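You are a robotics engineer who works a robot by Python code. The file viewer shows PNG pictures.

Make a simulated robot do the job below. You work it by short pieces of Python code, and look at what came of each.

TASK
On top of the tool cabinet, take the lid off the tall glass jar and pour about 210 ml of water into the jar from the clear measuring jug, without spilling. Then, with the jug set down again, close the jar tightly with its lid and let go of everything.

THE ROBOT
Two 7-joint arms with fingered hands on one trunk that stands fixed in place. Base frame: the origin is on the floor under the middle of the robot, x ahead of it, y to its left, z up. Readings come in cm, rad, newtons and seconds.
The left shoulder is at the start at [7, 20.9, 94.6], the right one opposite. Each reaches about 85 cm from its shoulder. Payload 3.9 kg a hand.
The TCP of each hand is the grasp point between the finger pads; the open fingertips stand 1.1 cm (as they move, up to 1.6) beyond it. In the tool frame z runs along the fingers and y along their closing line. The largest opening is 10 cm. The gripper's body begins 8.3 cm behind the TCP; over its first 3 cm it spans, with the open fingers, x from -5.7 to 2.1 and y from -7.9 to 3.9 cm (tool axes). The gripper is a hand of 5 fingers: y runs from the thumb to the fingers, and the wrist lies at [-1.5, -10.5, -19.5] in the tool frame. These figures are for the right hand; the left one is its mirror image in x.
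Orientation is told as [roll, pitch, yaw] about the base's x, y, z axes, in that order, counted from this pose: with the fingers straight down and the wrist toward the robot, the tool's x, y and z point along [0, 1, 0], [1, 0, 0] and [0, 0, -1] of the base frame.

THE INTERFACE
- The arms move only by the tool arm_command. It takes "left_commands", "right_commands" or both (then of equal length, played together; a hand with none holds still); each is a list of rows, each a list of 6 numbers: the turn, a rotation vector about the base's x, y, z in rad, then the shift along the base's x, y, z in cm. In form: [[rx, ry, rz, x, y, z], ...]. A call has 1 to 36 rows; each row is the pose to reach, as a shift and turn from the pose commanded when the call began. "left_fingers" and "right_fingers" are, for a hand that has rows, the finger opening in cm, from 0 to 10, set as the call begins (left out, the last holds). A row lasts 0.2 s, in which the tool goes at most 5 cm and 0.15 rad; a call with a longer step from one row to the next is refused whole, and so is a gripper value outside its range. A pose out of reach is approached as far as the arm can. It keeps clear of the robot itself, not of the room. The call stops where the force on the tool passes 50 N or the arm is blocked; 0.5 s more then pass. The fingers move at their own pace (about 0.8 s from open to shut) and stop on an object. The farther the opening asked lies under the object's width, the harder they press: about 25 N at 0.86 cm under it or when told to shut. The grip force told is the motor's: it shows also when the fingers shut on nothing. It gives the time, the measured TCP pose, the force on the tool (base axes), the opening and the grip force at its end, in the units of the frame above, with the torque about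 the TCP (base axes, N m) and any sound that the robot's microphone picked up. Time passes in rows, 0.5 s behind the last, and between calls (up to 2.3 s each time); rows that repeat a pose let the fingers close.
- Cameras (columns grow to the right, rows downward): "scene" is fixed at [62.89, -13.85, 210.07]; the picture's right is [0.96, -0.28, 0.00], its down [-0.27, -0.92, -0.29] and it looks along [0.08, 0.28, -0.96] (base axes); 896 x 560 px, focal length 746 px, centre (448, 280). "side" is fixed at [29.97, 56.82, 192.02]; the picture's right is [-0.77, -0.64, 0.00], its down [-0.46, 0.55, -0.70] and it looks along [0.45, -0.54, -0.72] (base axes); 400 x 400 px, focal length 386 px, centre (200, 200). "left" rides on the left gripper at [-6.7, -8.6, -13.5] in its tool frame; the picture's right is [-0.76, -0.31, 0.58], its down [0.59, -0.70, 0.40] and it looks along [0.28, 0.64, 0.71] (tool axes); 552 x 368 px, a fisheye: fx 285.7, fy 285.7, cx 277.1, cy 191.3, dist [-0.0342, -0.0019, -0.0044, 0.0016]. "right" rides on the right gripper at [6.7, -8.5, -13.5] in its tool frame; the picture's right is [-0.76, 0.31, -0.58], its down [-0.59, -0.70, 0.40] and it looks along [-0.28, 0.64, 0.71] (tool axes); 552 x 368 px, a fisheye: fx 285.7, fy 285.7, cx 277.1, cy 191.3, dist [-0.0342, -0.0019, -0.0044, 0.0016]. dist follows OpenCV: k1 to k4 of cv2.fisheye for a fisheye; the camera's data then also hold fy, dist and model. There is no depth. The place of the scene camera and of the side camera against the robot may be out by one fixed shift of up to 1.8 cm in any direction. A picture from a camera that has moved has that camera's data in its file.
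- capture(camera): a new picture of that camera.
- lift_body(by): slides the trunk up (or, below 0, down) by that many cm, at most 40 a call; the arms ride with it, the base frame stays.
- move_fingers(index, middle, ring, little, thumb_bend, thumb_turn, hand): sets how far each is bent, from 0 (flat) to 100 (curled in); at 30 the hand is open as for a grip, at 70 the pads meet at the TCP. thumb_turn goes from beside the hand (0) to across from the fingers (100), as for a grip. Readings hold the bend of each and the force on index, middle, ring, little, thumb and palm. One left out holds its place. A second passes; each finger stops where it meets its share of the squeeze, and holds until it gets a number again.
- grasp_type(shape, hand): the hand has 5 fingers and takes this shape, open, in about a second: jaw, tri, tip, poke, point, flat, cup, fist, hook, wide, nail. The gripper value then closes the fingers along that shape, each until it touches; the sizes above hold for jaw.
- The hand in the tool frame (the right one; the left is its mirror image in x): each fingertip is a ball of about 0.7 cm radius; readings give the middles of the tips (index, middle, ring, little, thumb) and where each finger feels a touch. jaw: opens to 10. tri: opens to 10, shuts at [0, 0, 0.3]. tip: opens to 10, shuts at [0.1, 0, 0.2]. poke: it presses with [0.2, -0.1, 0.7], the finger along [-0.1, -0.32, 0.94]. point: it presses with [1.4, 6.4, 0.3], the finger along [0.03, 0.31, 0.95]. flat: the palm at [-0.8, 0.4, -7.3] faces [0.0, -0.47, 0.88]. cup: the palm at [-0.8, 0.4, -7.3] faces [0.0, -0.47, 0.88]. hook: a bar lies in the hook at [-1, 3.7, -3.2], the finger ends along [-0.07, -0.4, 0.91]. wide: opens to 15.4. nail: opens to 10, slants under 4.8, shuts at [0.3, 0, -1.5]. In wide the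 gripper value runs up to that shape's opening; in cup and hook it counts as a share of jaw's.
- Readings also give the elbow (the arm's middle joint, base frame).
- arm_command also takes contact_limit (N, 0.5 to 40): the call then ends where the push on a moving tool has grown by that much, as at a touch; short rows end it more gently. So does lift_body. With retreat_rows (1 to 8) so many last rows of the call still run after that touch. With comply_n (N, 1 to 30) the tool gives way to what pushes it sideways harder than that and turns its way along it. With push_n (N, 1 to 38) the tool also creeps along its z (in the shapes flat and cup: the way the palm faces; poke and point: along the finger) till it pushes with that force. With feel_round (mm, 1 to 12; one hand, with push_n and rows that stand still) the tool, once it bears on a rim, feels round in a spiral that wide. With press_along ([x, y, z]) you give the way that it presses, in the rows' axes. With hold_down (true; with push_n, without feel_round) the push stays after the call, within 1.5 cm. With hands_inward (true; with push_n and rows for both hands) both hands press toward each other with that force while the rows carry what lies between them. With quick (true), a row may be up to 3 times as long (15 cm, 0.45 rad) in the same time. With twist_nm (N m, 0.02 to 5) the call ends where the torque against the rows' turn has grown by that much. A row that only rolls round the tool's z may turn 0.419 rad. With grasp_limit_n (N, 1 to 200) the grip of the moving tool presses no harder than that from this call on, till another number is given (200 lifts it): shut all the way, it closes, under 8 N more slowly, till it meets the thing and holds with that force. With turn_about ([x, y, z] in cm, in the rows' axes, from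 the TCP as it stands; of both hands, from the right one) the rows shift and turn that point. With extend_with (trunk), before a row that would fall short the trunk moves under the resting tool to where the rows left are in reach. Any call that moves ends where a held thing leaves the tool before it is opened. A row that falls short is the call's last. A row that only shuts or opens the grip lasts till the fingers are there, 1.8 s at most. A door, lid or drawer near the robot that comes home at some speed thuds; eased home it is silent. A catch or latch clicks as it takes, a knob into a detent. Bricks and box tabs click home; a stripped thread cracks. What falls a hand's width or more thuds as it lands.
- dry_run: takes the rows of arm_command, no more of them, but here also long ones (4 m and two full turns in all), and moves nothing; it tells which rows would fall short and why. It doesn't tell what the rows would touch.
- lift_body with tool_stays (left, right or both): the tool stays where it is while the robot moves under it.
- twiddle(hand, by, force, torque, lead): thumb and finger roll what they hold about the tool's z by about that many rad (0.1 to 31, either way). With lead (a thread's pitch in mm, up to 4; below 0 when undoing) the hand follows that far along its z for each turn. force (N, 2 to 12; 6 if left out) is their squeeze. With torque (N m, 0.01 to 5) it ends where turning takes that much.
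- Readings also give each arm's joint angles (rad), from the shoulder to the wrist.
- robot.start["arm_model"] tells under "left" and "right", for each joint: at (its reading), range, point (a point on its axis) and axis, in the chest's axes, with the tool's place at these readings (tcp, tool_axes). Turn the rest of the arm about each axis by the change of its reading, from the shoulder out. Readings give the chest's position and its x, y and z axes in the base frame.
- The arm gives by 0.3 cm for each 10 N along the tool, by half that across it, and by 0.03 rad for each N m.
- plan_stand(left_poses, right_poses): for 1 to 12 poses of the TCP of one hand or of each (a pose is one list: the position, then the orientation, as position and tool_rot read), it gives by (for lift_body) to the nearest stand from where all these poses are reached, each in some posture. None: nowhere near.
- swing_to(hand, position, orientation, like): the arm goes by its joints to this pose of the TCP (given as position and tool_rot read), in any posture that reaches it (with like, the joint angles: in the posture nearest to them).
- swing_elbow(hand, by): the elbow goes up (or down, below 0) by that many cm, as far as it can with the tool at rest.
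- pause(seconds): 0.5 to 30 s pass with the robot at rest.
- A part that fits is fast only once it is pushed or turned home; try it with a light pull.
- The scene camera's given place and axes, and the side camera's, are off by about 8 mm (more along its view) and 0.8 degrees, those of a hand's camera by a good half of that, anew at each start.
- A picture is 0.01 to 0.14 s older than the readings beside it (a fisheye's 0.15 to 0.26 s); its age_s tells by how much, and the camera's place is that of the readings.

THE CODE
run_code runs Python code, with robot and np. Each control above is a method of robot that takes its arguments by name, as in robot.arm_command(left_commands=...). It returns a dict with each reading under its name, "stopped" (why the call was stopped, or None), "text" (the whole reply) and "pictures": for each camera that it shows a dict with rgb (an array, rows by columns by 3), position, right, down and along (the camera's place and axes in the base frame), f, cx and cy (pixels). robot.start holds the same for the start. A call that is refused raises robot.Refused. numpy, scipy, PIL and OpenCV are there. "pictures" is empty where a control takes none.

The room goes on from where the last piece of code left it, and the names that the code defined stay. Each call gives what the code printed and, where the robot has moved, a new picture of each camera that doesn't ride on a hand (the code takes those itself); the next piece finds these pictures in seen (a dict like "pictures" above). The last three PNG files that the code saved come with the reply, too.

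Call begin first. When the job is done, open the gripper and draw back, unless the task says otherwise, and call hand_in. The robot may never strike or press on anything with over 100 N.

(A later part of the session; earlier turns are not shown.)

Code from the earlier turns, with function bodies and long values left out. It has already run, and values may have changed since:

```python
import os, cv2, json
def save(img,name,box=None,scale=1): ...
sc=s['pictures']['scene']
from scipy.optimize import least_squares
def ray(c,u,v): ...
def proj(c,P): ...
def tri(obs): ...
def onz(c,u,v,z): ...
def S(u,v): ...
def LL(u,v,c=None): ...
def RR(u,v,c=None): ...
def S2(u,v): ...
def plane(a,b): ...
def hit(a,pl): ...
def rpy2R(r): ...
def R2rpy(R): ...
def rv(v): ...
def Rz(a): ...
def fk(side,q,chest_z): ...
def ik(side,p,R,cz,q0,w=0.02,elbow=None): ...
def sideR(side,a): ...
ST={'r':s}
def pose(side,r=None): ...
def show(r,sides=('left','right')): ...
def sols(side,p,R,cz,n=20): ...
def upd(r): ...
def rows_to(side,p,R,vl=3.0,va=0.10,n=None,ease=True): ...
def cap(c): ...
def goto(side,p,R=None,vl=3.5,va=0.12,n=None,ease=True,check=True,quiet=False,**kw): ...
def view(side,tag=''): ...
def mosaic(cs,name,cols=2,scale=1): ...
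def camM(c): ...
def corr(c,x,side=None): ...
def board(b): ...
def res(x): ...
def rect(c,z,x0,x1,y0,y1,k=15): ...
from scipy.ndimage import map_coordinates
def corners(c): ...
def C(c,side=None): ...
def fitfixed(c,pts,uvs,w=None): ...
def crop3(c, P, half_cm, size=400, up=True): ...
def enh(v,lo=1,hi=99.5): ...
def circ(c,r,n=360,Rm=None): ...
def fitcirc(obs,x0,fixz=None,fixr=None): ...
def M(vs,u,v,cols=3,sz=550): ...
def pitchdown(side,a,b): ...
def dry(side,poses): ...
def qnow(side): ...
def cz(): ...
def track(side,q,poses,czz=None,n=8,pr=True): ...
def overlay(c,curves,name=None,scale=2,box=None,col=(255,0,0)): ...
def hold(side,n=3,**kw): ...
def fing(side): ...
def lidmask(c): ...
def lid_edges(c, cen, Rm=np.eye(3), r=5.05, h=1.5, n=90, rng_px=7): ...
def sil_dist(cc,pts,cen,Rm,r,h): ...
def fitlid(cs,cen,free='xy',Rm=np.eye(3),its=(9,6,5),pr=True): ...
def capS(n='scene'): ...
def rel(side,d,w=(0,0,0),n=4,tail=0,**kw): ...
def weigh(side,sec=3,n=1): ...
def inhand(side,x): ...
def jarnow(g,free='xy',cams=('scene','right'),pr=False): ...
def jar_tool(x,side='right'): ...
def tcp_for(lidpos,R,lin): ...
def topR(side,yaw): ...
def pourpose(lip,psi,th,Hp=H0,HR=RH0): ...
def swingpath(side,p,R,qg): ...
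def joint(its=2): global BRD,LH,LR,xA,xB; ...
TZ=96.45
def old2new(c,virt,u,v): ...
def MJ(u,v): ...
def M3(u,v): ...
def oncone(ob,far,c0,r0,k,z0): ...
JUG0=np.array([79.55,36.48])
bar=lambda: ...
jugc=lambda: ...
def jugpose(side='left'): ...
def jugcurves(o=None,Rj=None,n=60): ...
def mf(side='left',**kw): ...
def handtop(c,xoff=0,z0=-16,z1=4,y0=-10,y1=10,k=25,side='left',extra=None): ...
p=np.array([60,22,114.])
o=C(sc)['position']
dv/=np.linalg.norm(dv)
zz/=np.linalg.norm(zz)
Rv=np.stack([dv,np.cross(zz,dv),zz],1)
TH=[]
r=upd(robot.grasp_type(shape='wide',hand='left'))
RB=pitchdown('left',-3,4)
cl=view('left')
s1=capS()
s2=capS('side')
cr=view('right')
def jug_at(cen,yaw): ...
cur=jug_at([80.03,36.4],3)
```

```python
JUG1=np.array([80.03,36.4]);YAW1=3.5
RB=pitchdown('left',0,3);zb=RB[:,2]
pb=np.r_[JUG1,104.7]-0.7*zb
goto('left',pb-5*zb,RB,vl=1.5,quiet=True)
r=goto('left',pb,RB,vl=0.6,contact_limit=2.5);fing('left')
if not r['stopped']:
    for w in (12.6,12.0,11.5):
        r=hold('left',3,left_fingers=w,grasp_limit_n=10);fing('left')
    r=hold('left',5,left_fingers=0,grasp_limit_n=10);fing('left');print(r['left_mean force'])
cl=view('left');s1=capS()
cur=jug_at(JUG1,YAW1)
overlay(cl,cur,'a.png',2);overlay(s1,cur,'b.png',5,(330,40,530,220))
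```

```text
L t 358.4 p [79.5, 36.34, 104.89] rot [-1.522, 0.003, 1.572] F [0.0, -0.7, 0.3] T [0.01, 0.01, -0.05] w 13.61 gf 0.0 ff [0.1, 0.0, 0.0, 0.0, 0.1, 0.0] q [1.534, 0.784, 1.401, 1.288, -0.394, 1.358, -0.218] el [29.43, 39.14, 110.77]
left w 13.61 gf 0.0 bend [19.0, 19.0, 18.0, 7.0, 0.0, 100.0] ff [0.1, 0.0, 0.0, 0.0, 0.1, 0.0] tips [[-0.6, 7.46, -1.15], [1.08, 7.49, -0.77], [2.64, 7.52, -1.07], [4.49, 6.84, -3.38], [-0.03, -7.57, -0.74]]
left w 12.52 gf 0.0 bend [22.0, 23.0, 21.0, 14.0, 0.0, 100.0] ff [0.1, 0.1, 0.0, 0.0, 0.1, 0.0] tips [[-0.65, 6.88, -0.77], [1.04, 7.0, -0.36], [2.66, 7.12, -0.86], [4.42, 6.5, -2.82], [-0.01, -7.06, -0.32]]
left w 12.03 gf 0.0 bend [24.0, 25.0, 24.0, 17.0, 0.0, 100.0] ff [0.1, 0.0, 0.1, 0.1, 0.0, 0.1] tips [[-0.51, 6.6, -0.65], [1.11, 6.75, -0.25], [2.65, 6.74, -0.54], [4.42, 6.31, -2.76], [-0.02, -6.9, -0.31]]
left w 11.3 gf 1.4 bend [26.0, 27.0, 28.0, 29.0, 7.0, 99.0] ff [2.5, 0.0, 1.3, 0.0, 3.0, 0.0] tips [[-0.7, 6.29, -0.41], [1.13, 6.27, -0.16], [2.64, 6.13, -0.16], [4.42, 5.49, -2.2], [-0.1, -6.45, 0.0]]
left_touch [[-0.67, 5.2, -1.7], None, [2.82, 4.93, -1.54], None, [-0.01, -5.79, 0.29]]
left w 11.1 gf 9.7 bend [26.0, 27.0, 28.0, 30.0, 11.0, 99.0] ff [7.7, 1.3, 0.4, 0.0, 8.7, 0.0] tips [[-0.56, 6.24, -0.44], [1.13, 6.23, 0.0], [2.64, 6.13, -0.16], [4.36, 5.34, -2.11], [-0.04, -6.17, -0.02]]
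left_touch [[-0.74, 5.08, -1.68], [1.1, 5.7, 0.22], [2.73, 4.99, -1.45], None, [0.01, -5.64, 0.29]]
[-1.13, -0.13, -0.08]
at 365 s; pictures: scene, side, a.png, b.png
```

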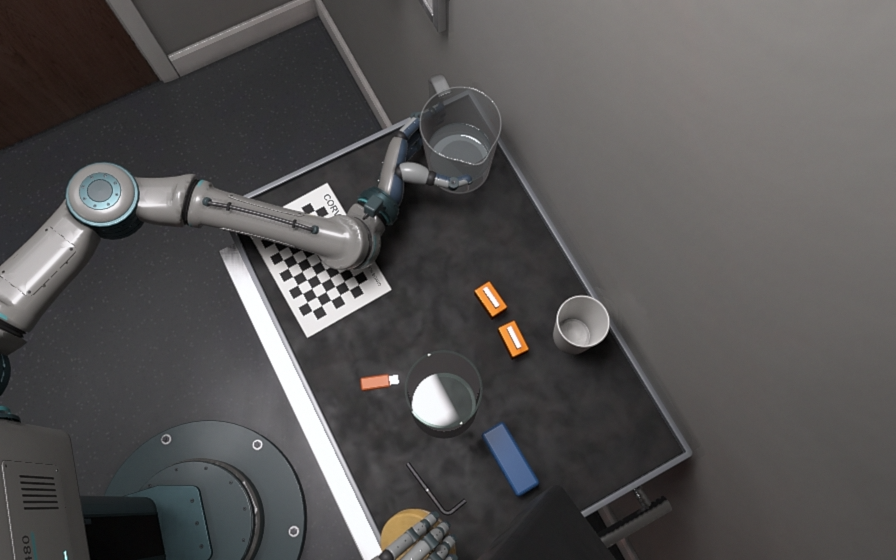

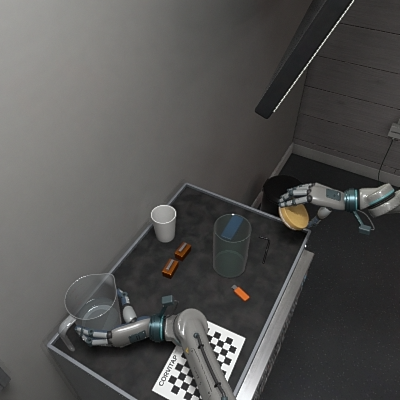

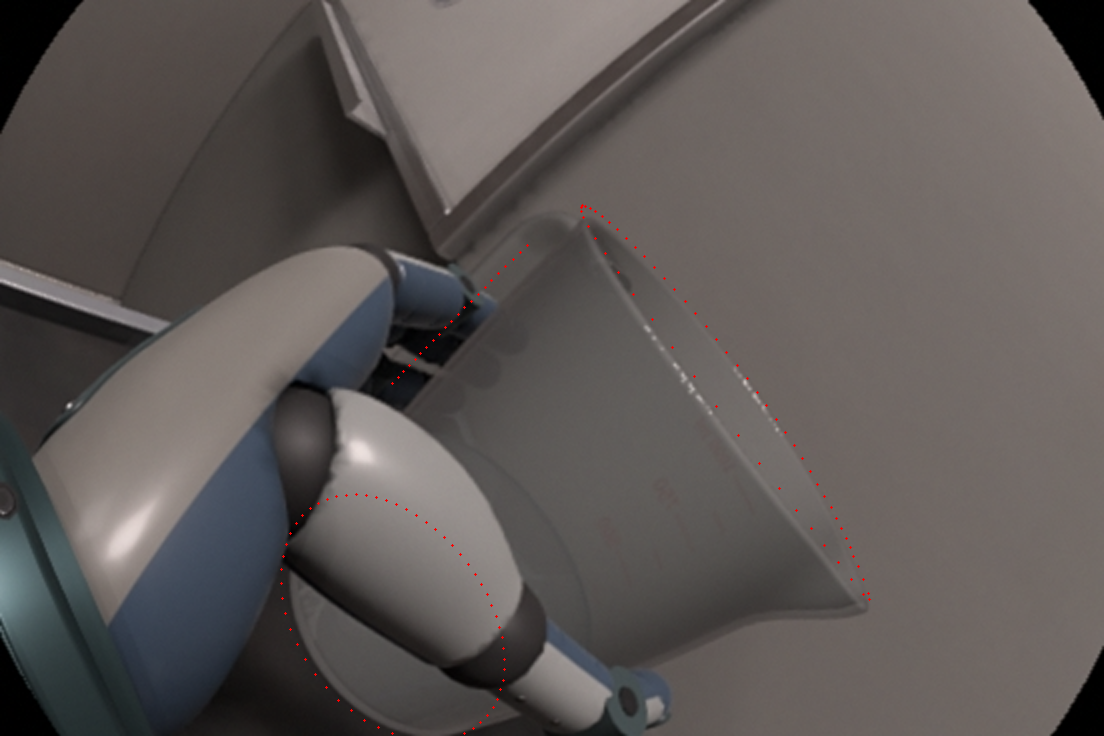

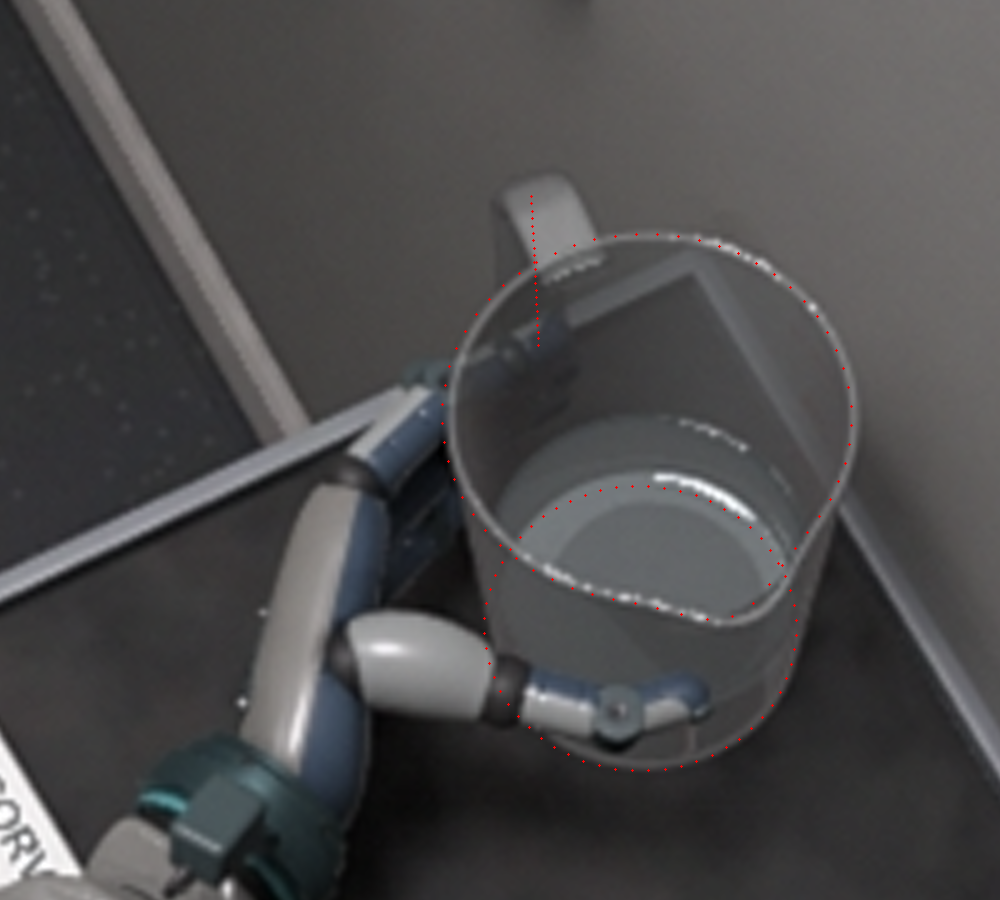

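```python
r=hold('left',6,left_fingers=0,grasp_limit_n=18);fing('left');print(r['left_mean force'])
pG,RG=pose('left');cl0=view('left')
JT=[RG.T@(np.r_[JUG1+[0.25,0],TZ]-pG),RG.T@Rz(YAW1)]
for i in range(5):
    r=rel('left',[0,0,0.3],n=2,tail=3)
    print(r['time_s'],r['stopped'],r['left_position'],r['left_mean force'],r['left_ft_torque'],r['left_finger forces'],r['left_grip_width'])
fing('left')
cl=view('left');s1=capS()
print(weigh('left',3,2));fing('left')
cl2=view('left')
mosaic([overlay(c,jugcurves(),None,1.5) if c is not cl0 else cv2.resize(np.asarray(c['rgb']),None,fx=1.5,fy=1.5) for c in (cl0,cl,cl2)],'a.png')
overlay(s1,jugcurves(),'b.png',5,(330,40,530,220))
```

```text
left w 10.89 gf 18.1 bend [27.0, 28.0, 29.0, 31.0, 17.0, 99.0] ff [11.9, 4.0, 1.7, 0.0, 15.8, 0.1] tips [[-0.58, 6.26, -0.32], [1.08, 6.21, 0.17], [2.72, 6.07, -0.2], [4.38, 5.27, -2.05], [0.02, -6.13, 0.09]]
left_touch [[-0.67, 5.27, -1.63], [1.13, 5.72, 0.18], [2.74, 5.48, 0.01], None, [0.01, -5.6, 0.34]]
[-1.04, -0.59, 0.0]
367.9 None [79.49, 36.35, 105.12] [0.26, -0.19, -3.33] [-0.09, -0.03, -0.01] [11.7, 4.2, 1.8, 0.1, 15.7, 0.1] 10.75
369.0 None [79.39, 36.34, 105.27] [-0.25, -0.15, -4.49] [0.0, 0.06, 0.0] [12.6, 4.3, 3.5, 0.0, 17.4, 0.0] 10.75
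370.6 None [79.5, 36.38, 105.74] [-0.16, 0.01, -4.95] [-0.01, 0.07, 0.0] [11.5, 3.6, 4.8, 0.1, 17.2, 0.0] 10.67
372.4 None [79.36, 36.32, 106.07] [0.09, 0.21, -4.98] [0.02, 0.09, -0.02] [10.7, 3.4, 7.9, 0.1, 18.7, 0.0] 10.65
373.5 None [79.34, 36.28, 106.38] [-0.02, 0.12, -4.86] [-0.04, 0.03, -0.05] [10.6, 3.4, 7.9, 0.1, 18.6, 0.0] 10.65
left w 10.65 gf 18.1 bend [28.0, 28.0, 29.0, 31.0, 18.0, 99.0] ff [10.6, 3.4, 7.9, 0.1, 18.6, 0.0] tips [[-0.47, 6.02, -0.34], [1.17, 5.98, 0.03], [2.82, 5.9, -0.03], [4.38, 5.27, -2.05], [0.12, -6.24, 0.05]]
left_touch [[-0.8, 5.1, -1.52], [1.05, 5.51, 0.33], [2.83, 4.92, -1.27], None, [0.03, -5.63, 0.33]]
[[-0.01  0.16 -5.08]
 [-0.1  -0.14 -5.14]]
left w 10.57 gf 18.7 bend [28.0, 29.0, 30.0, 31.0, 17.0, 98.0] ff [9.0, 3.6, 6.0, 0.0, 16.1, 0.1] tips [[-0.52, 6.03, -0.16], [1.29, 6.07, 0.24], [2.89, 5.77, 0.01], [4.38, 5.27, -2.05], [0.06, -6.27, 0.06]]
left_touch [[-0.74, 5.07, -1.48], [1.05, 5.48, 0.28], [2.84, 4.68, -1.28], None, [0.04, -5.73, 0.37]]
at 381 s; pictures: scene, side, a.png, b.png
```

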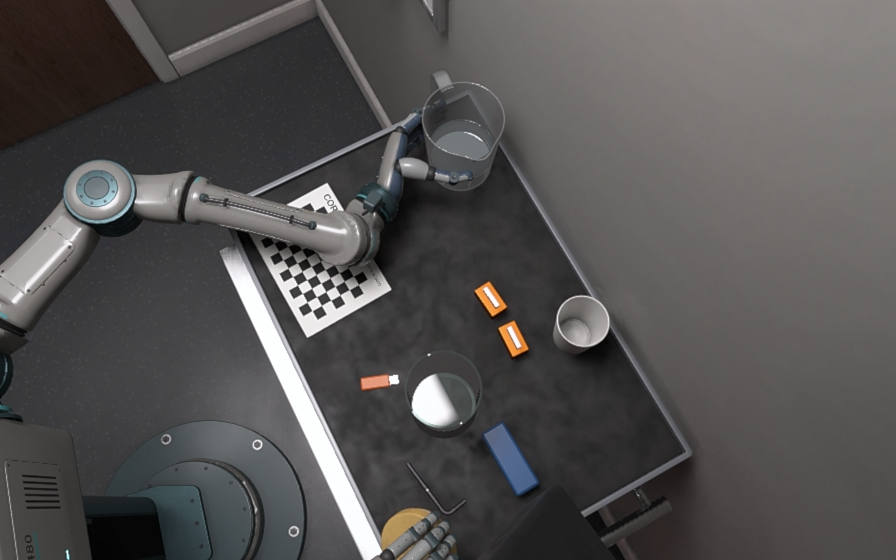

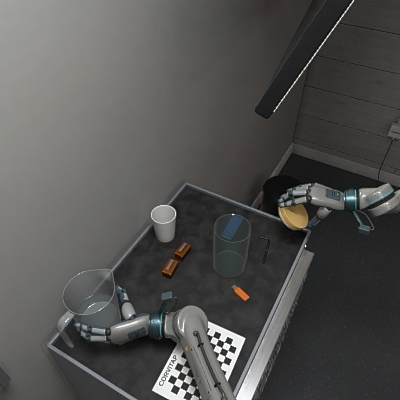

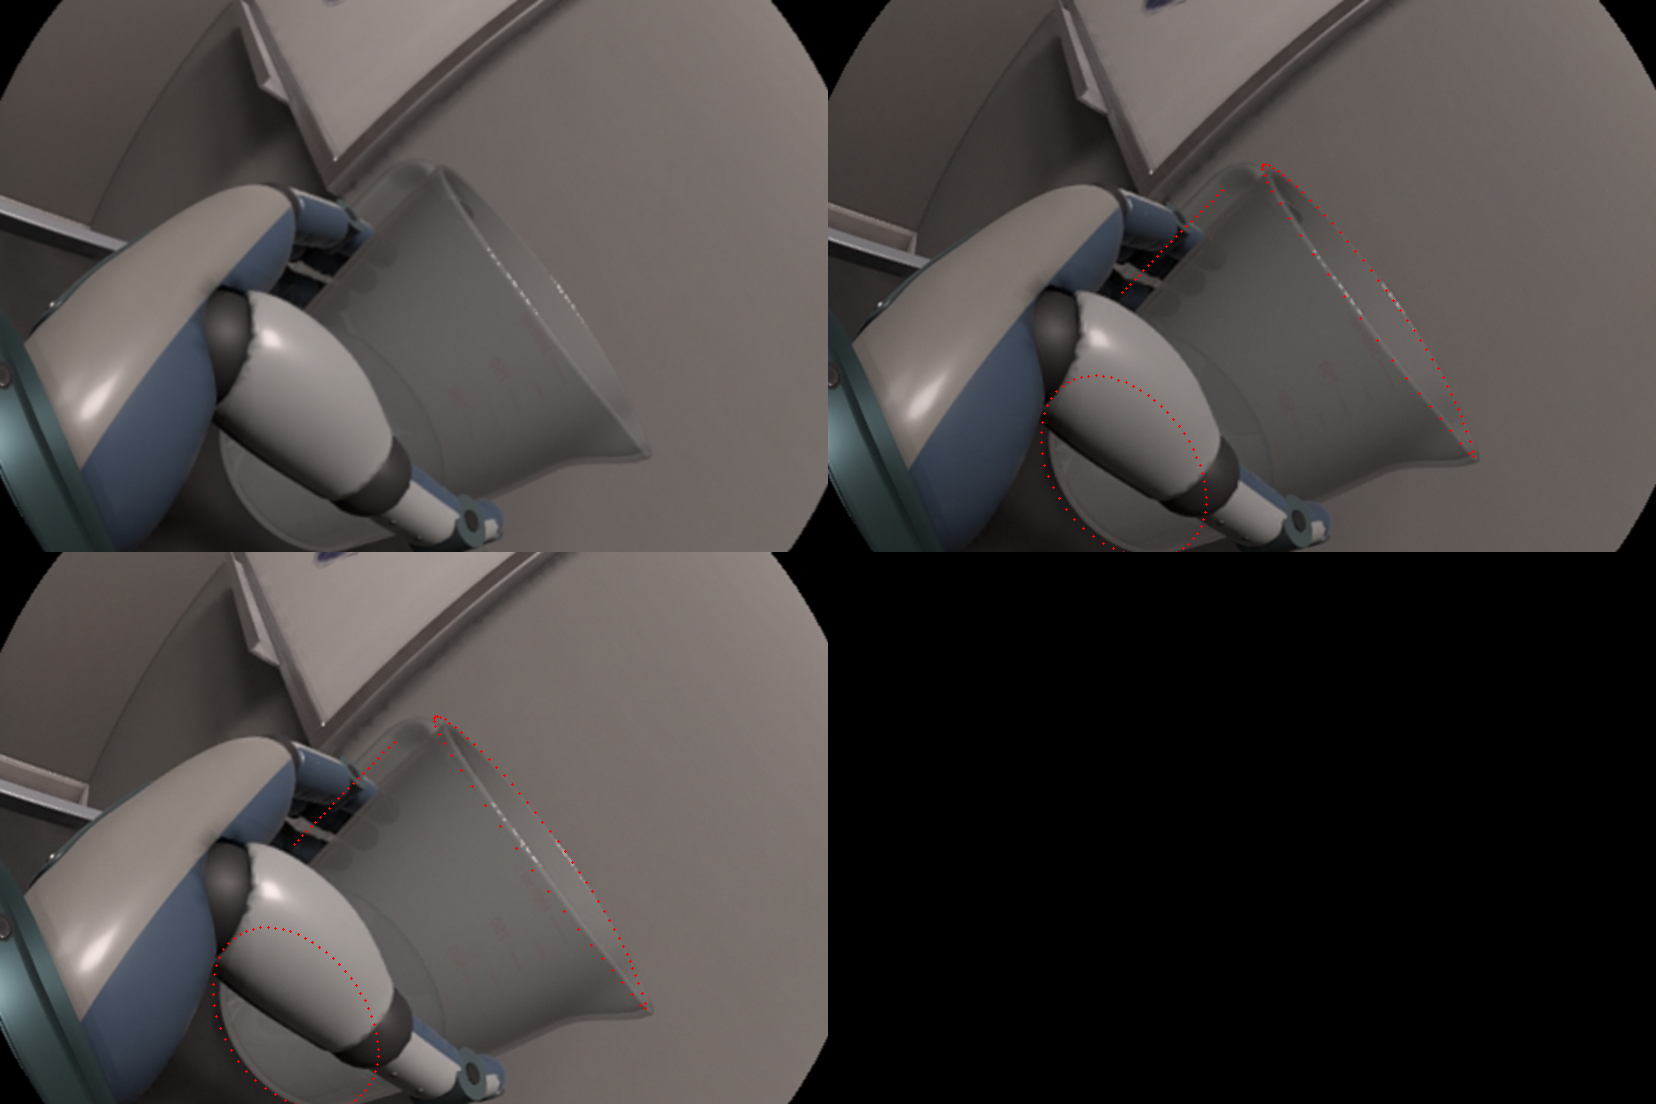

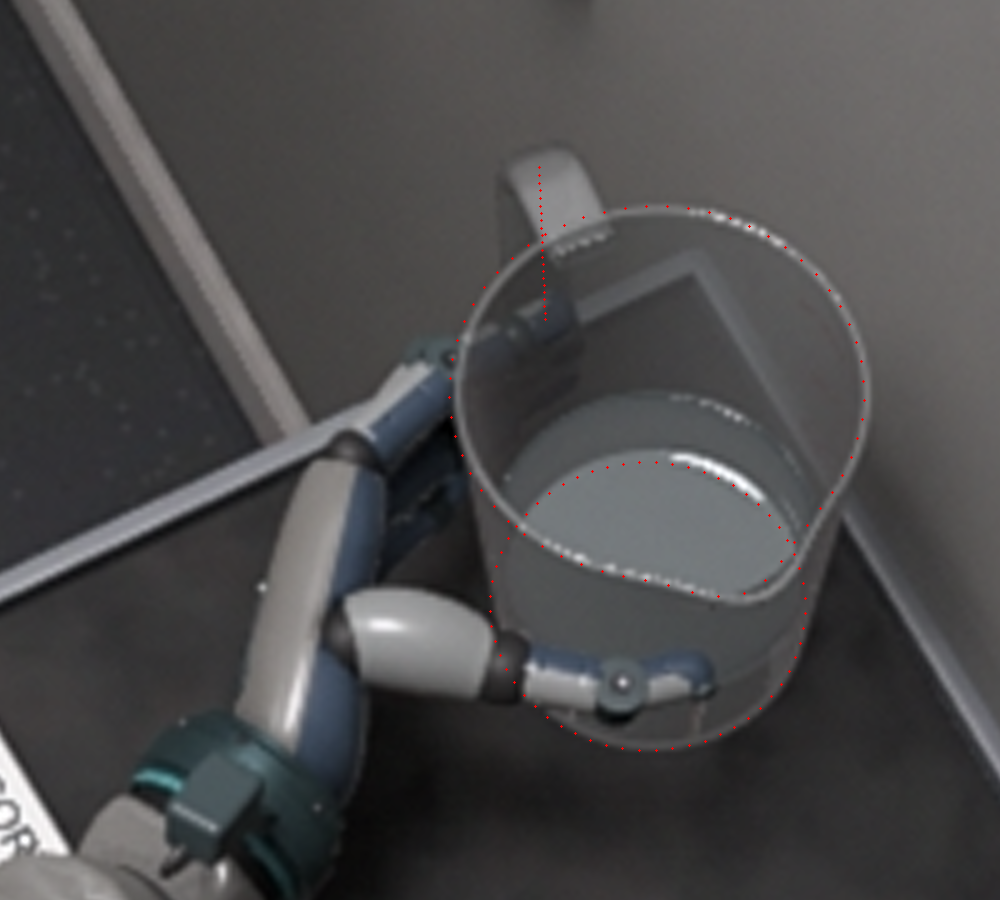

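```python
def gray(c): 
    g=np.asarray(c['rgb']).astype(np.float32).mean(2);return (cv2.GaussianBlur(g,(0,0),0.8)-cv2.GaussianBlur(g,(0,0),5))/cv2.GaussianBlur(g,(0,0),5)
def shift(c0,c1,u,v,h=16,sr=14):
    a=gray(c0)[v-h:v+h,u-h:u+h];b=gray(c1)[v-h-sr:v+h+sr,u-h-sr:u+h+sr]
    m=cv2.matchTemplate(b,a,cv2.TM_CCOEFF_NORMED);m=cv2.resize(m,None,fx=8,fy=8,interpolation=cv2.INTER_CUBIC);j,i=np.unravel_index(m.argmax(),m.shape)
    return np.round([(i+.5)/8-.5-sr,(j+.5)/8-.5-sr,m.max()],2)
FE=[(424,298),(296,120),(380,310)]
print([shift(cl0,c,*f) for c in (cl,cl2) for f in FE])
for i in range(6):
    r=upd(robot.pause(seconds=3));c=dict(cap('left'))
    print(r['time_s'],r['left_mean force'],r['left_finger forces'],r['left_bend'],r['left_grip_width'],[shift(cl0,c,*f) for f in FE[:2]])
fing('left')
```

```text
[array([-0.31,  2.56,  1.  ]), array([0.56, 3.31, 1.  ]), array([0.19, 2.56, 1.  ]), array([2.06, 2.94, 0.99]), array([3.56, 4.44, 0.92]), array([1.44, 3.44, 1.  ])]
383.5 [-0.13, -0.09, -5.06] [9.2, 4.2, 8.2, 0.0, 18.7, 0.1] [28.0, 29.0, 30.0, 31.0, 19.0, 99.0] 10.47 [array([-0.19,  4.94,  0.99]), array([4.56, 5.31, 0.95])]
386.5 [0.06, -0.03, -5.13] [9.0, 4.4, 7.6, 0.0, 18.5, 0.0] [28.0, 29.0, 29.0, 31.0, 20.0, 99.0] 10.56 [array([-1.31,  4.56,  1.  ]), array([3.56, 5.06, 0.98])]
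389.5 [-0.07, -0.04, -4.89] [9.2, 4.7, 6.1, 0.0, 17.9, 0.0] [28.0, 29.0, 30.0, 31.0, 21.0, 98.0] 10.55 [array([1.44, 1.44, 0.99]), array([4.31, 4.44, 0.81])]
392.5 [0.08, -0.12, -4.96] [9.1, 4.8, 6.5, 0.0, 18.2, 0.0] [28.0, 28.0, 30.0, 31.0, 21.0, 98.0] 10.55 [array([0.31, 2.56, 0.99]), array([3.94, 4.44, 0.87])]
395.5 [-0.01, -0.04, -5.1] [10.2, 4.6, 6.4, 0.0, 18.8, 0.0] [29.0, 29.0, 30.0, 31.0, 20.0, 99.0] 10.57 [array([-0.31,  3.69,  0.99]), array([4.56, 5.06, 0.9 ])]
398.5 [0.0, -0.02, -5.0] [9.4, 4.5, 6.5, 0.0, 18.3, 0.0] [29.0, 29.0, 30.0, 31.0, 21.0, 98.0] 10.55 [array([2.19, 1.44, 0.98]), array([4.44, 4.56, 0.77])]
left w 10.55 gf 18.2 bend [29.0, 29.0, 30.0, 31.0, 21.0, 98.0] ff [9.4, 4.5, 6.5, 0.0, 18.3, 0.0] tips [[-0.49, 5.86, -0.19], [1.17, 5.97, 0.23], [2.81, 5.76, -0.02], [4.38, 5.27, -2.05], [-0.03, -6.21, 0.18]]
left_touch [[-0.67, 5.06, -1.32], [1.2, 5.52, 0.44], [2.86, 4.82, -1.17], None, [-0.01, -5.77, 0.38]]
at 399 s; pictures: scene, side
```

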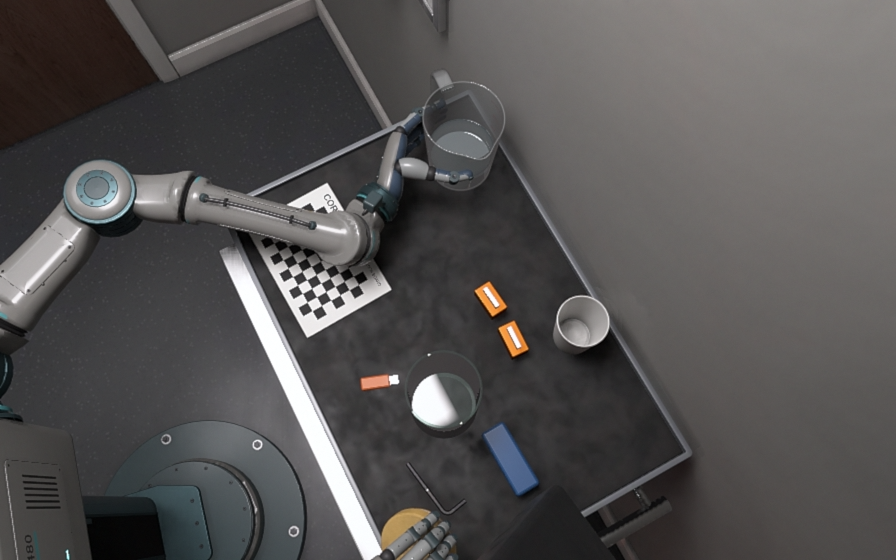

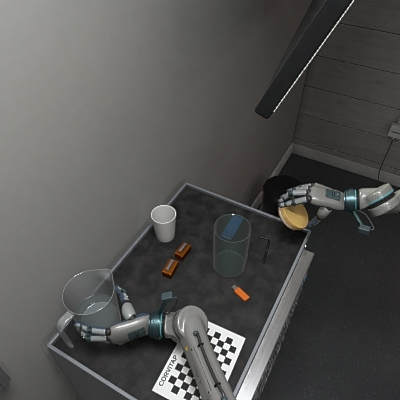

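```python
W0=weigh('left',5,3);print(W0,W0.mean(0))
g=np.arange(-7,7,0.08);X,Y,Z=np.meshgrid(g,g,np.arange(0.44,14.05,0.08),indexing='ij')
ph=np.abs((np.arctan2(Y,X)+np.pi/2+np.pi)%(2*np.pi)-np.pi)
ins=np.hypot(X,Y)<4.9+0.062*(Z-0.4)+0.92*np.exp(-(ph/0.27)**2)*np.clip((Z-11.3)/2.75,0,1)**1.3
PY,PZ=Y[ins],Z[ins];dV=0.08**3;del X,Y,Z,ph
def vol(th,head=0):
    t=np.radians(th);h=PY*np.sin(t)+PZ*np.cos(t);return (h<-6.67*np.sin(t)+14.05*np.cos(t)+head).sum()*dV
print('level 4.6:',(PZ<4.6).sum()*dV)
for th in range(52,86,2): print(th,round(vol(th)),round(vol(th,0.3)),end=' | ')
print()
JAR=np.array([66.4,0.0]);RIMZ=112.47
LIPJ=np.array([0,-6.85,14.05])
def tool_for(lip,psi,th):
    Rj=Rz(psi)@rv([np.radians(th),0,0]);o=np.array(lip,float)-Rj@LIPJ;R=Rj@JT[1].T;return o-R@JT[0],R
def lip_at(psi,back,up): return np.r_[JAR+back*(Rz(psi)@[0,1,0])[:2],RIMZ+up]
for psi in (0,-15,-25):
    sq=[(pG+[-3,-3,5],RG),tool_for(lip_at(psi,9,3),psi,0),tool_for(lip_at(psi,4,4),psi,30),tool_for(lip_at(psi,2,3.5),psi,55),tool_for(lip_at(psi,2,2.5),psi,78)]
    print('psi',psi);track('left',qnow('left'),sq)
```

```text
[[ 0.04 -0.12 -5.08]
 [-0.07  0.02 -5.05]
 [-0.02  0.01 -4.95]] [-0.02 -0.03 -5.03]
level 4.6: 330.57382400000006
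52 437 479 | 54 390 432 | 56 346 386 | 58 303 341 | 60 262 299 | 62 224 259 | 64 188 221 | 66 154 185 | 68 124 152 | 70 96 121 | 72 71 93 | 74 48 68 | 76 30 46 | 78 15 27 | 80 5 13 | 82 0 3 | 84 0 0 | 
psi 0
[ 76.3  33.3 110. ] err 0.00 [ 1.64  0.85  1.41  1.5  -0.38  1.53 -0.39] el [ 28.2   40.58 112.73] wr [ 56.78  22.79 109.5 ]
[ 65.5  15.8 109.9] err 0.00 [ 1.8   0.66  1.26  1.92 -0.59  2.23 -0.59] el [ 31.01  36.37 116.39] wr [ 45.29   6.51 109.47]
[ 65.5  12.7 115.1] err 0.00 [ 2.02  0.53  1.05  1.89 -0.71  2.28 -0.97] el [ 31.2   33.34 121.55] wr [ 45.29   4.84 110.03]
[ 65.5  10.4 118.4] err 0.00 [ 2.14  0.49  0.92  1.9  -0.76  2.17 -1.21] el [ 30.28  32.34 124.53] wr [ 45.29   5.49 110.49]
[ 65.5   8.8 120.5] err 0.00 [ 2.25  0.49  0.82  1.93 -0.79  1.97 -1.38] el [ 28.85  32.61 126.62] wr [ 45.29   7.35 111.29]
psi -15
[ 76.3  33.3 110. ] err 0.00 [ 1.64  0.85  1.41  1.5  -0.38  1.53 -0.39] el [ 28.2   40.58 112.73] wr [ 56.78  22.79 109.5 ]
[ 69.6  15.5 109.9] err 0.00 [ 1.67  0.81  1.39  1.88 -0.44  1.66 -0.42] el [ 28.99  39.65 113.38] wr [ 47.7   11.75 109.47]
[ 68.8  12.5 115.1] err 0.00 [ 1.82  0.74  1.25  1.89 -0.68  1.73 -0.76] el [ 29.65  38.3  116.38] wr [ 47.27  10.14 110.03]
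[ 68.2  10.3 118.4] err 0.00 [ 1.91  0.73  1.15  1.89 -0.83  1.64 -0.99] el [ 29.25  38.17 118.35] wr [ 47.43  10.76 110.49]
[ 67.8   8.8 120.5] err 0.00 [ 2.    0.75  1.06  1.88 -0.93  1.46 -1.14] el [ 28.28  38.71 119.92] wr [ 47.92  12.56 111.29]
psi -25
[ 76.3  33.3 110. ] err 0.00 [ 1.64  0.85  1.41  1.5  -0.38  1.53 -0.39] el [ 28.2   40.58 112.73] wr [ 56.78  22.79 109.5 ]
[ 72.2  14.7 109.9] err 0.00 [ 1.62  0.85  1.45  1.81 -0.35  1.3  -0.31] el [ 28.26  40.53 112.45] wr [ 50.02  14.82 109.47]
[ 70.9  11.9 115.1] err 0.00 [ 1.73  0.81  1.34  1.83 -0.64  1.37 -0.59] el [ 28.75  39.78 114.52] wr [ 49.32  13.31 110.03]
[ 70.    9.9 118.4] err 0.00 [ 1.81  0.81  1.26  1.82 -0.85  1.3  -0.78] el [ 28.52  39.78 115.92] wr [ 49.59  13.89 110.49]
[ 69.3   8.4 120.5] err 0.00 [ 1.88  0.83  1.2   1.8  -1.03  1.15 -0.89] el [ 27.9   40.17 117.1 ] wr [ 50.38  15.58 111.29]
at 414 s; pictures: scene, side
```

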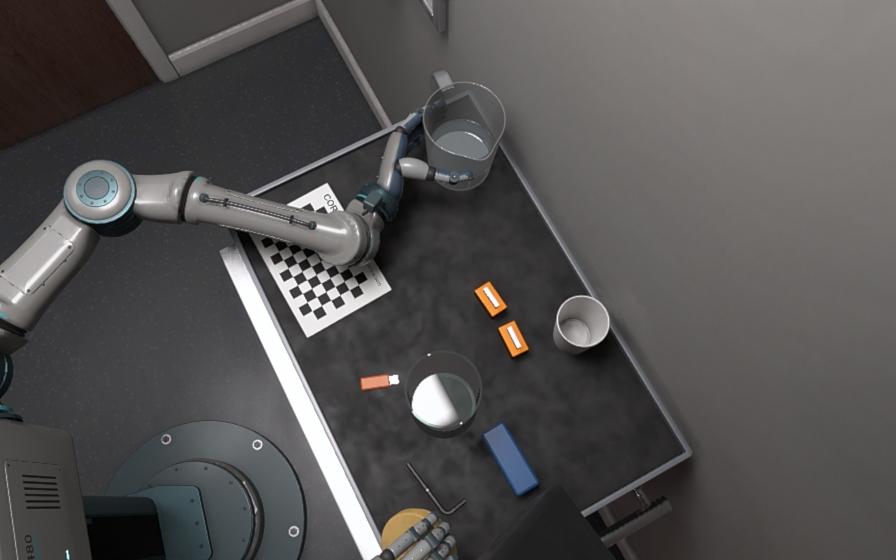

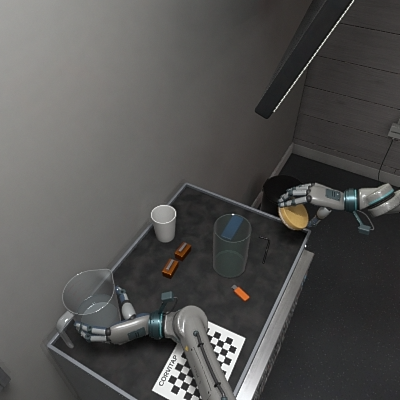

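```python
PSI=-15
def chk(tag=''):
    c=dict(cap('left'));r=ST['r'];print(tag,'t',r['time_s'],'F',r.get('left_mean force'),'ff',r['left_finger forces'],'w',r['left_grip_width'],'tipsY',[t[1] for t in r['left_fingertips']],[shift(cl0,c,*f) for f in FE[:2]]);c['side']='left';return c
p,R=pose('left')
goto('left',p+[-2,-1.5,2.6],R,vl=0.7);chk()
p1,R1=tool_for(lip_at(PSI,11,2.2),PSI,0)
goto('left',p1,R1,vl=1.3,va=0.04);upd(robot.pause(seconds=1.5));cl=chk()
s1=capS();cr=view('right');s2=capS('side')
jarc=lambda:[circ([*JAR,RIMZ],4.93,60),circ([*JAR,TZ],4.93,60)]
mosaic([overlay(cl,jugcurves()+jarc(),None,1.5),overlay(cr,jugcurves()+jarc(),None,1.5)],'a.png')
overlay(s1,jugcurves()+jarc(),'b.png',4,(300,190,560,450))
```

```text
L t 415.5 p [77.36, 34.74, 109.04] rot [-1.517, -0.004, 1.57] F [-0.5, 0.4, -4.7] T [-0.03, 0.07, 0.02] w 10.51 gf 17.6 ff [9.7, 4.5, 6.7, 0.0, 18.9, 0.0] q [1.625, 0.846, 1.407, 1.443, -0.37, 1.468, -0.347] el [28.35, 40.48, 112.39]
 t 415.5 F None ff [9.7, 4.5, 6.7, 0.0, 18.9, 0.0] w 10.51 tipsY [5.88, 5.93, 5.79, 5.27, -6.27] [array([0.69, 3.44, 0.98]), array([5.44, 5.56, 0.8 ])]
L t 420.1 p [70.05, 17.47, 108.92] rot [-1.519, 0.006, 1.25] F [-0.1, -0.4, -4.5] T [-0.01, 0.08, 0.02] w 10.57 gf 17.8 ff [8.9, 4.3, 6.9, 0.1, 18.2, 0.1] q [1.621, 0.855, 1.415, 1.88, -0.464, 1.606, -0.389] el [28.47, 40.84, 112.87]
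 t 421.6 F [0.04, 0.34, -4.98] ff [9.1, 4.3, 6.6, 0.0, 17.8, 0.0] w 10.52 tipsY [5.88, 5.93, 5.74, 5.27, -6.27] [array([1.31, 3.56, 0.96]), array([7.69, 6.56, 0.59])]
at 422 s; pictures: scene, side, a.png, b.png
```

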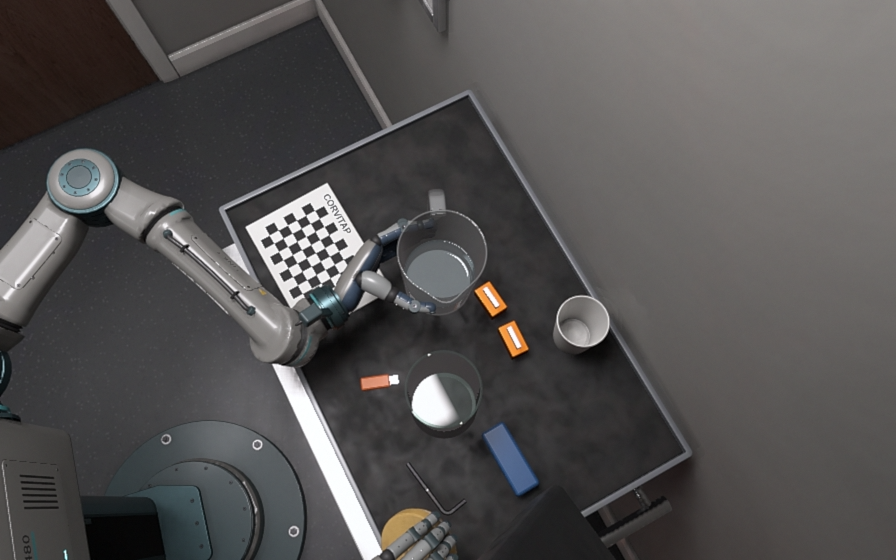

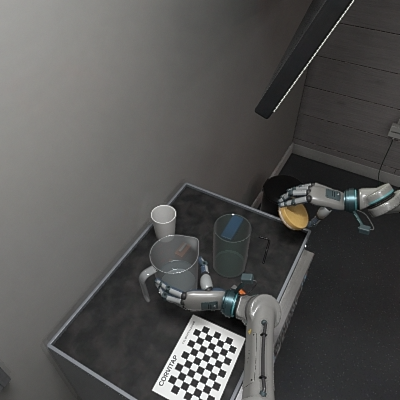

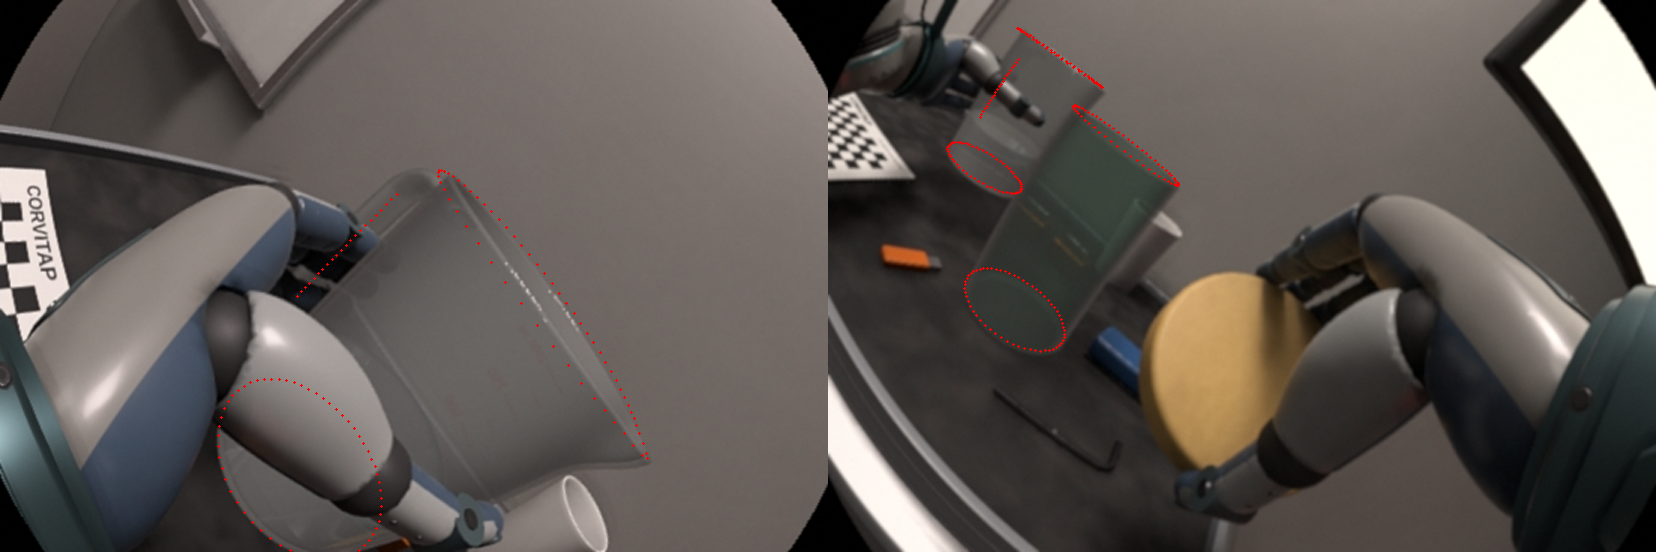

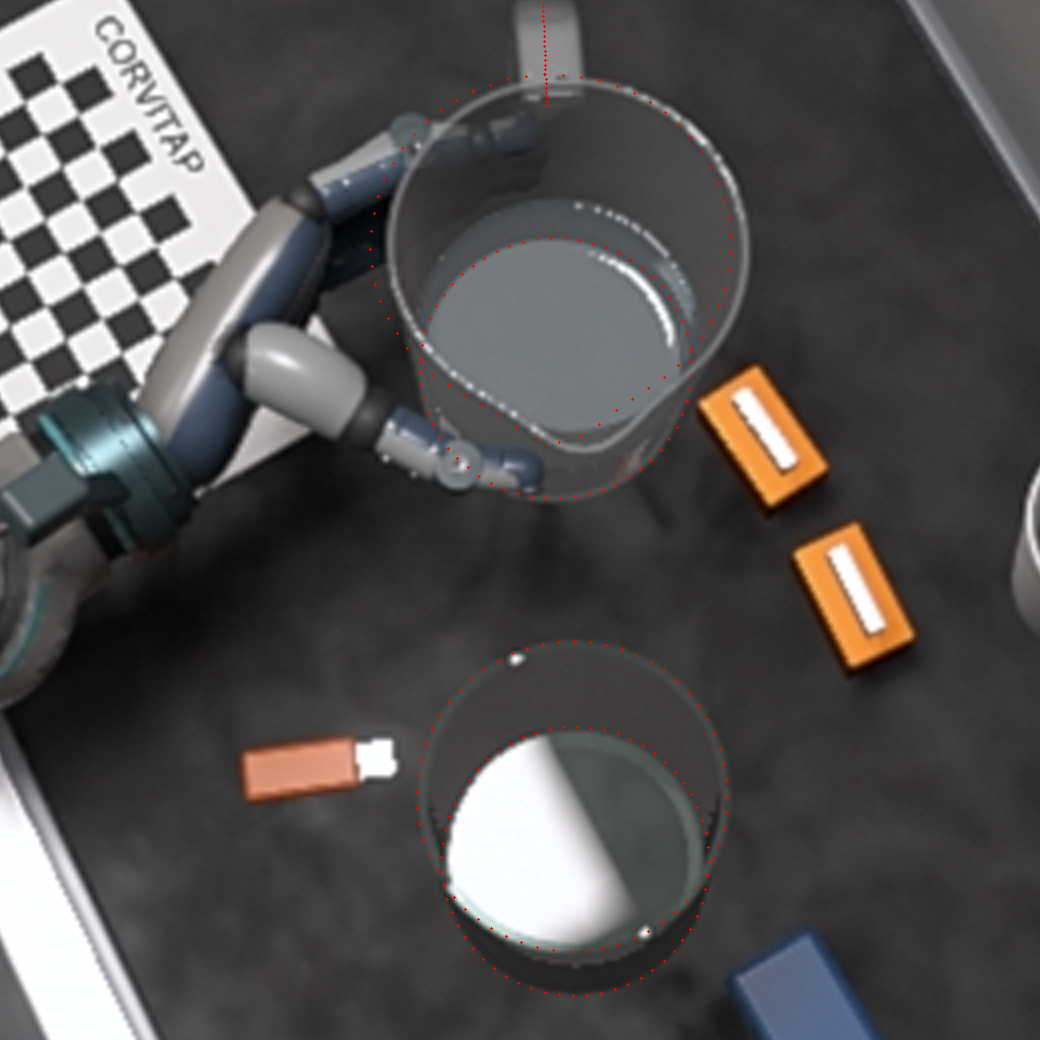

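```python
def rimmodel(n=120):
    t=np.linspace(0,2*np.pi,n,endpoint=False);dphi=np.abs(((t+np.pi/2)+np.pi)%(2*np.pi)-np.pi)
    rr=5.9+0.95*np.exp(-(dphi/0.30)**1.7);return np.stack([rr*np.cos(t),rr*np.sin(t),0*t+14.02],1)
RM=rimmodel()
def fitjug(cs,o,Rj,its=(7,4,3),pr=True):
    piv=o+Rj@[0,0,10.]
    def T(x): 
        Rx=rv(x[3:]);return Rx@(o-piv)+piv+x[:3],Rx@Rj
    x=np.zeros(6)
    Gs=[]
    for c in cs:
        g=np.log(np.asarray(c['rgb']).astype(np.float32).mean(2)+10);Gs.append(cv2.GaussianBlur(g,(0,0),0.6))
    for rp in its:
        oo,RR=T(x);obs=[]
        for c,g in zip(cs,Gs):
            cc=C(c);uv=proj(cc,RM@RR.T+oo);t=np.roll(uv,-1,0)-np.roll(uv,1,0);t/=np.linalg.norm(t,axis=1)[:,None];nr=np.stack([t[:,1],-t[:,0]],1)
            k=np.arange(-rp,rp+.01,.25);I=[];Q=[];N=[]
            for i in range(len(uv)):
                q=uv[i]+k[:,None]*nr[i]
                if q.min()<4 or q[:,0].max()>g.shape[1]-5 or q[:,1].max()>g.shape[0]-5: continue
                sm=lambda d:map_coordinates(g,[q[:,1]+d*nr[i,1],q[:,0]+d*nr[i,0]],order=1)
                v=sm(0)-np.maximum(sm(2),sm(-2))*0.7-np.minimum(sm(2),sm(-2))*0.3;v=v*(1-0.3*(k/rp)**2);j=v.argmax()
                if v[j]>0.015 and 0<j<len(k)-1: I.append(i);Q.append(q[j]);N.append(nr[i])
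            if I: obs.append((cc,np.array(I),np.array(Q),np.array(N)))
        def f(x):
            oo,RR=T(x);P=RM@RR.T+oo
            return np.concatenate([((proj(cc,P[I])-Q)*N).sum(1) for cc,I,Q,N in obs]+[x[:3]/1.0,x[3:]/0.1])
        r=least_squares(f,x,loss='cauchy',f_scale=0.6);x=r.x
    oo,RR=T(x)
    if pr: print('fit d',x[:3],'deg',np.degrees(x[3:]),'n',[len(o_[1]) for o_ in obs],'mad %.2f'%np.median(np.abs(r.fun)))
    return oo,RR
def report(oo,RR,store=False):
    p,R=pose('left');ax=R.T@RR[:,2];b=R.T@(oo-p);c0=b+ax*(-b[0]/ax[0])
    print('in hand: axis at x=0',c0,'height',round(-b[0]/ax[0],2),'axis',ax,'spout',R.T@-RR[:,1],'| lip',oo+RR@LIPJ,'tilt %.1f'%np.degrees(np.arccos(RR[2,2])),'dir %.1f'%np.degrees(np.arctan2(RR[0,2],-RR[1,2])))
    if store: JT[0]=b;JT[1]=R.T@RR
JT0=[JT[0].copy(),JT[1].copy()]
report(*jugpose())
oo,RR=fitjug([cl,s1,s2],*jugpose());report(oo,RR,True)
mosaic([overlay(cl,jugcurves(oo,RR),None,3,(200,80,470,350)),overlay(s1,jugcurves(oo,RR),None,6,(375,185,510,320))],'a.png')
```

```text
in hand: axis at x=0 [0.   0.11 0.94] height 8.47 axis [-1.   -0.   -0.05] spout [-0.   -1.    0.06] | lip [ 69.24  10.68 114.49] tilt 0.2 dir 161.6
fit d [ 0.31 -0.16 -0.04] deg [1.11 2.95 7.41] n [113, 120, 117] mad 0.25
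in hand: axis at x=0 [0.   0.05 1.21] height 8.49 axis [-1. -0.  0.] spout [ 0.   -0.98  0.19] | lip [ 70.63  10.28 114.38] tilt 3.1 dir 77.2
at 422 s; pictures: a.png
```

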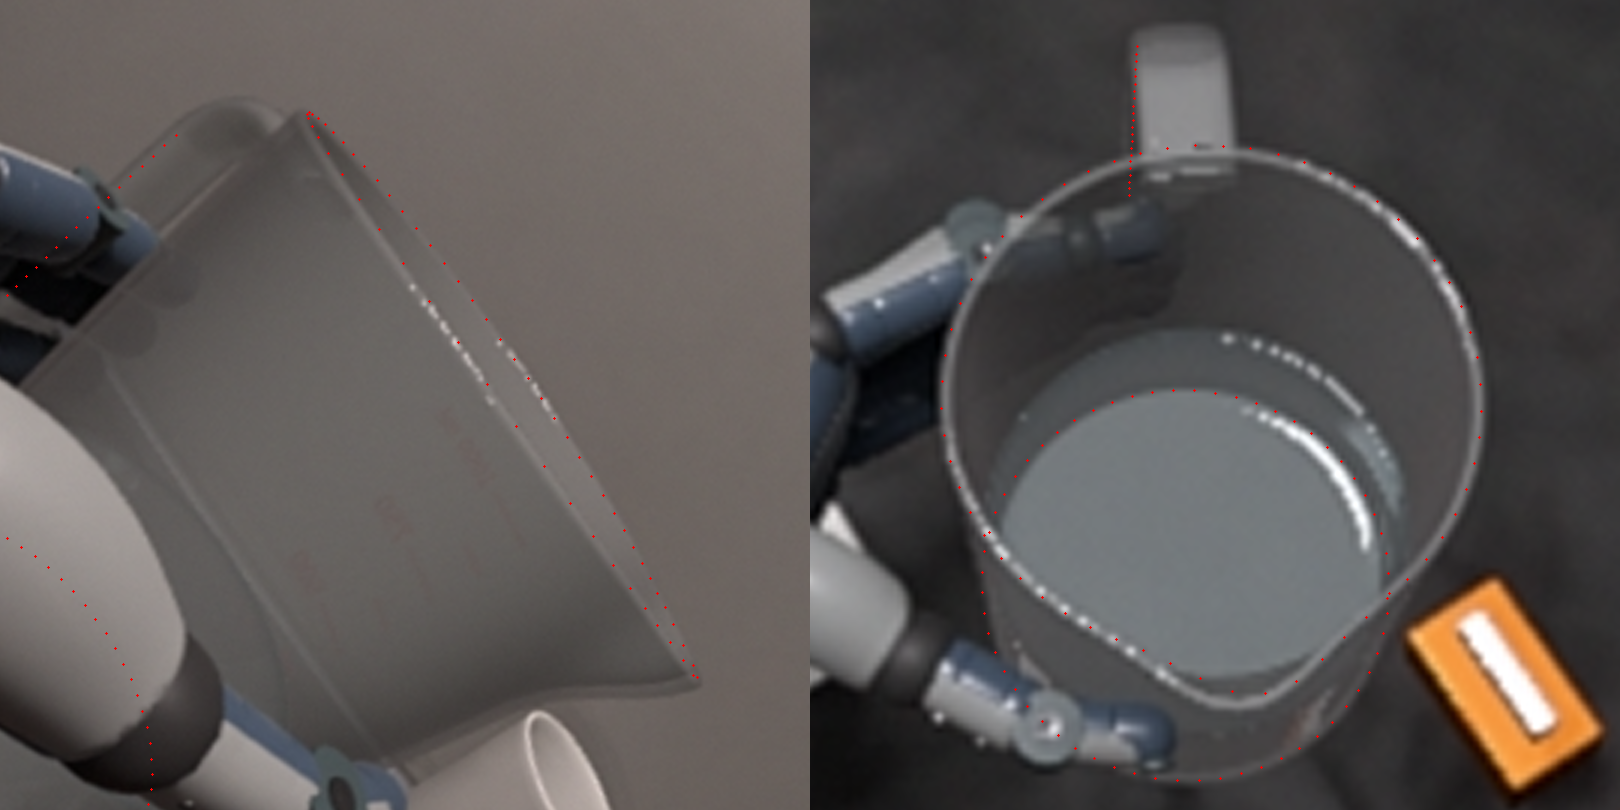

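```python
# radial profile of the rim from the start picture
g=cv2.GaussianBlur(np.asarray(sc['rgb']).astype(np.float32).mean(2),(0,0),0.5);cc=C(sc);prof=[]
for a in np.arange(-60,61,5):
    d=np.array([np.sin(np.radians(a)),-np.cos(np.radians(a))]);rs=np.arange(5.4,7.3,0.02);P=np.c_[JUG0+rs[:,None]*d,np.full(len(rs),110.47)];uv=proj(cc,P)
    v=map_coordinates(g,[uv[:,1],uv[:,0]],order=3);prof.append(rs[v.argmax()])
prof=np.array(prof);print(prof)
ps=(prof+prof[::-1])/2
def rimmodel(n=120):
    t=np.linspace(0,2*np.pi,n,endpoint=False);dphi=np.degrees(((t+np.pi/2)+np.pi)%(2*np.pi)-np.pi)
    rr=np.interp(dphi,np.r_[-180,np.arange(-60,61,5),180],np.r_[ps[0],ps,ps[0]]);return np.stack([rr*np.cos(t),rr*np.sin(t),0*t+14.02],1)
RM=rimmodel()
def jugcurves(o=None,Rj=None,n=60):
    if o is None: o,Rj=jugpose()
    barP=np.array([[0.0,9.72+0.04*(z-7.55),z] for z in np.arange(2.4,11.2,0.4)])
    return [P@Rj.T+o for P in (RM[::2],circ([0,0,0],5.08,n),barP)]
JT[0],JT[1]=JT0[0].copy(),JT0[1].copy()
oo,RR=fitjug([cl,s1,s2],*jugpose());report(oo,RR,True)
mosaic([overlay(cl,jugcurves(oo,RR),None,3,(200,80,470,350)),overlay(s1,jugcurves(oo,RR),None,6,(375,185,510,320))],'a.png')
```

```text
[5.74 5.74 5.72 5.74 5.78 5.76 5.82 5.9  6.06 6.28 6.56 6.82 6.98 6.92 6.7  6.38 6.12 5.98 5.9  5.86 5.84 7.12 6.36 5.84 5.84]
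fit d [ 0.32 -0.15 -0.04] deg [0.97 2.87 2.3 ] n [114, 114, 113] mad 0.28
in hand: axis at x=0 [0.   0.07 1.21] height 8.49 axis [-1. -0.  0.] spout [ 0.   -0.99  0.1 ] | lip [ 70.03  10.4  114.41] tilt 3.0 dir 76.9
at 422 s; pictures: a.png
```

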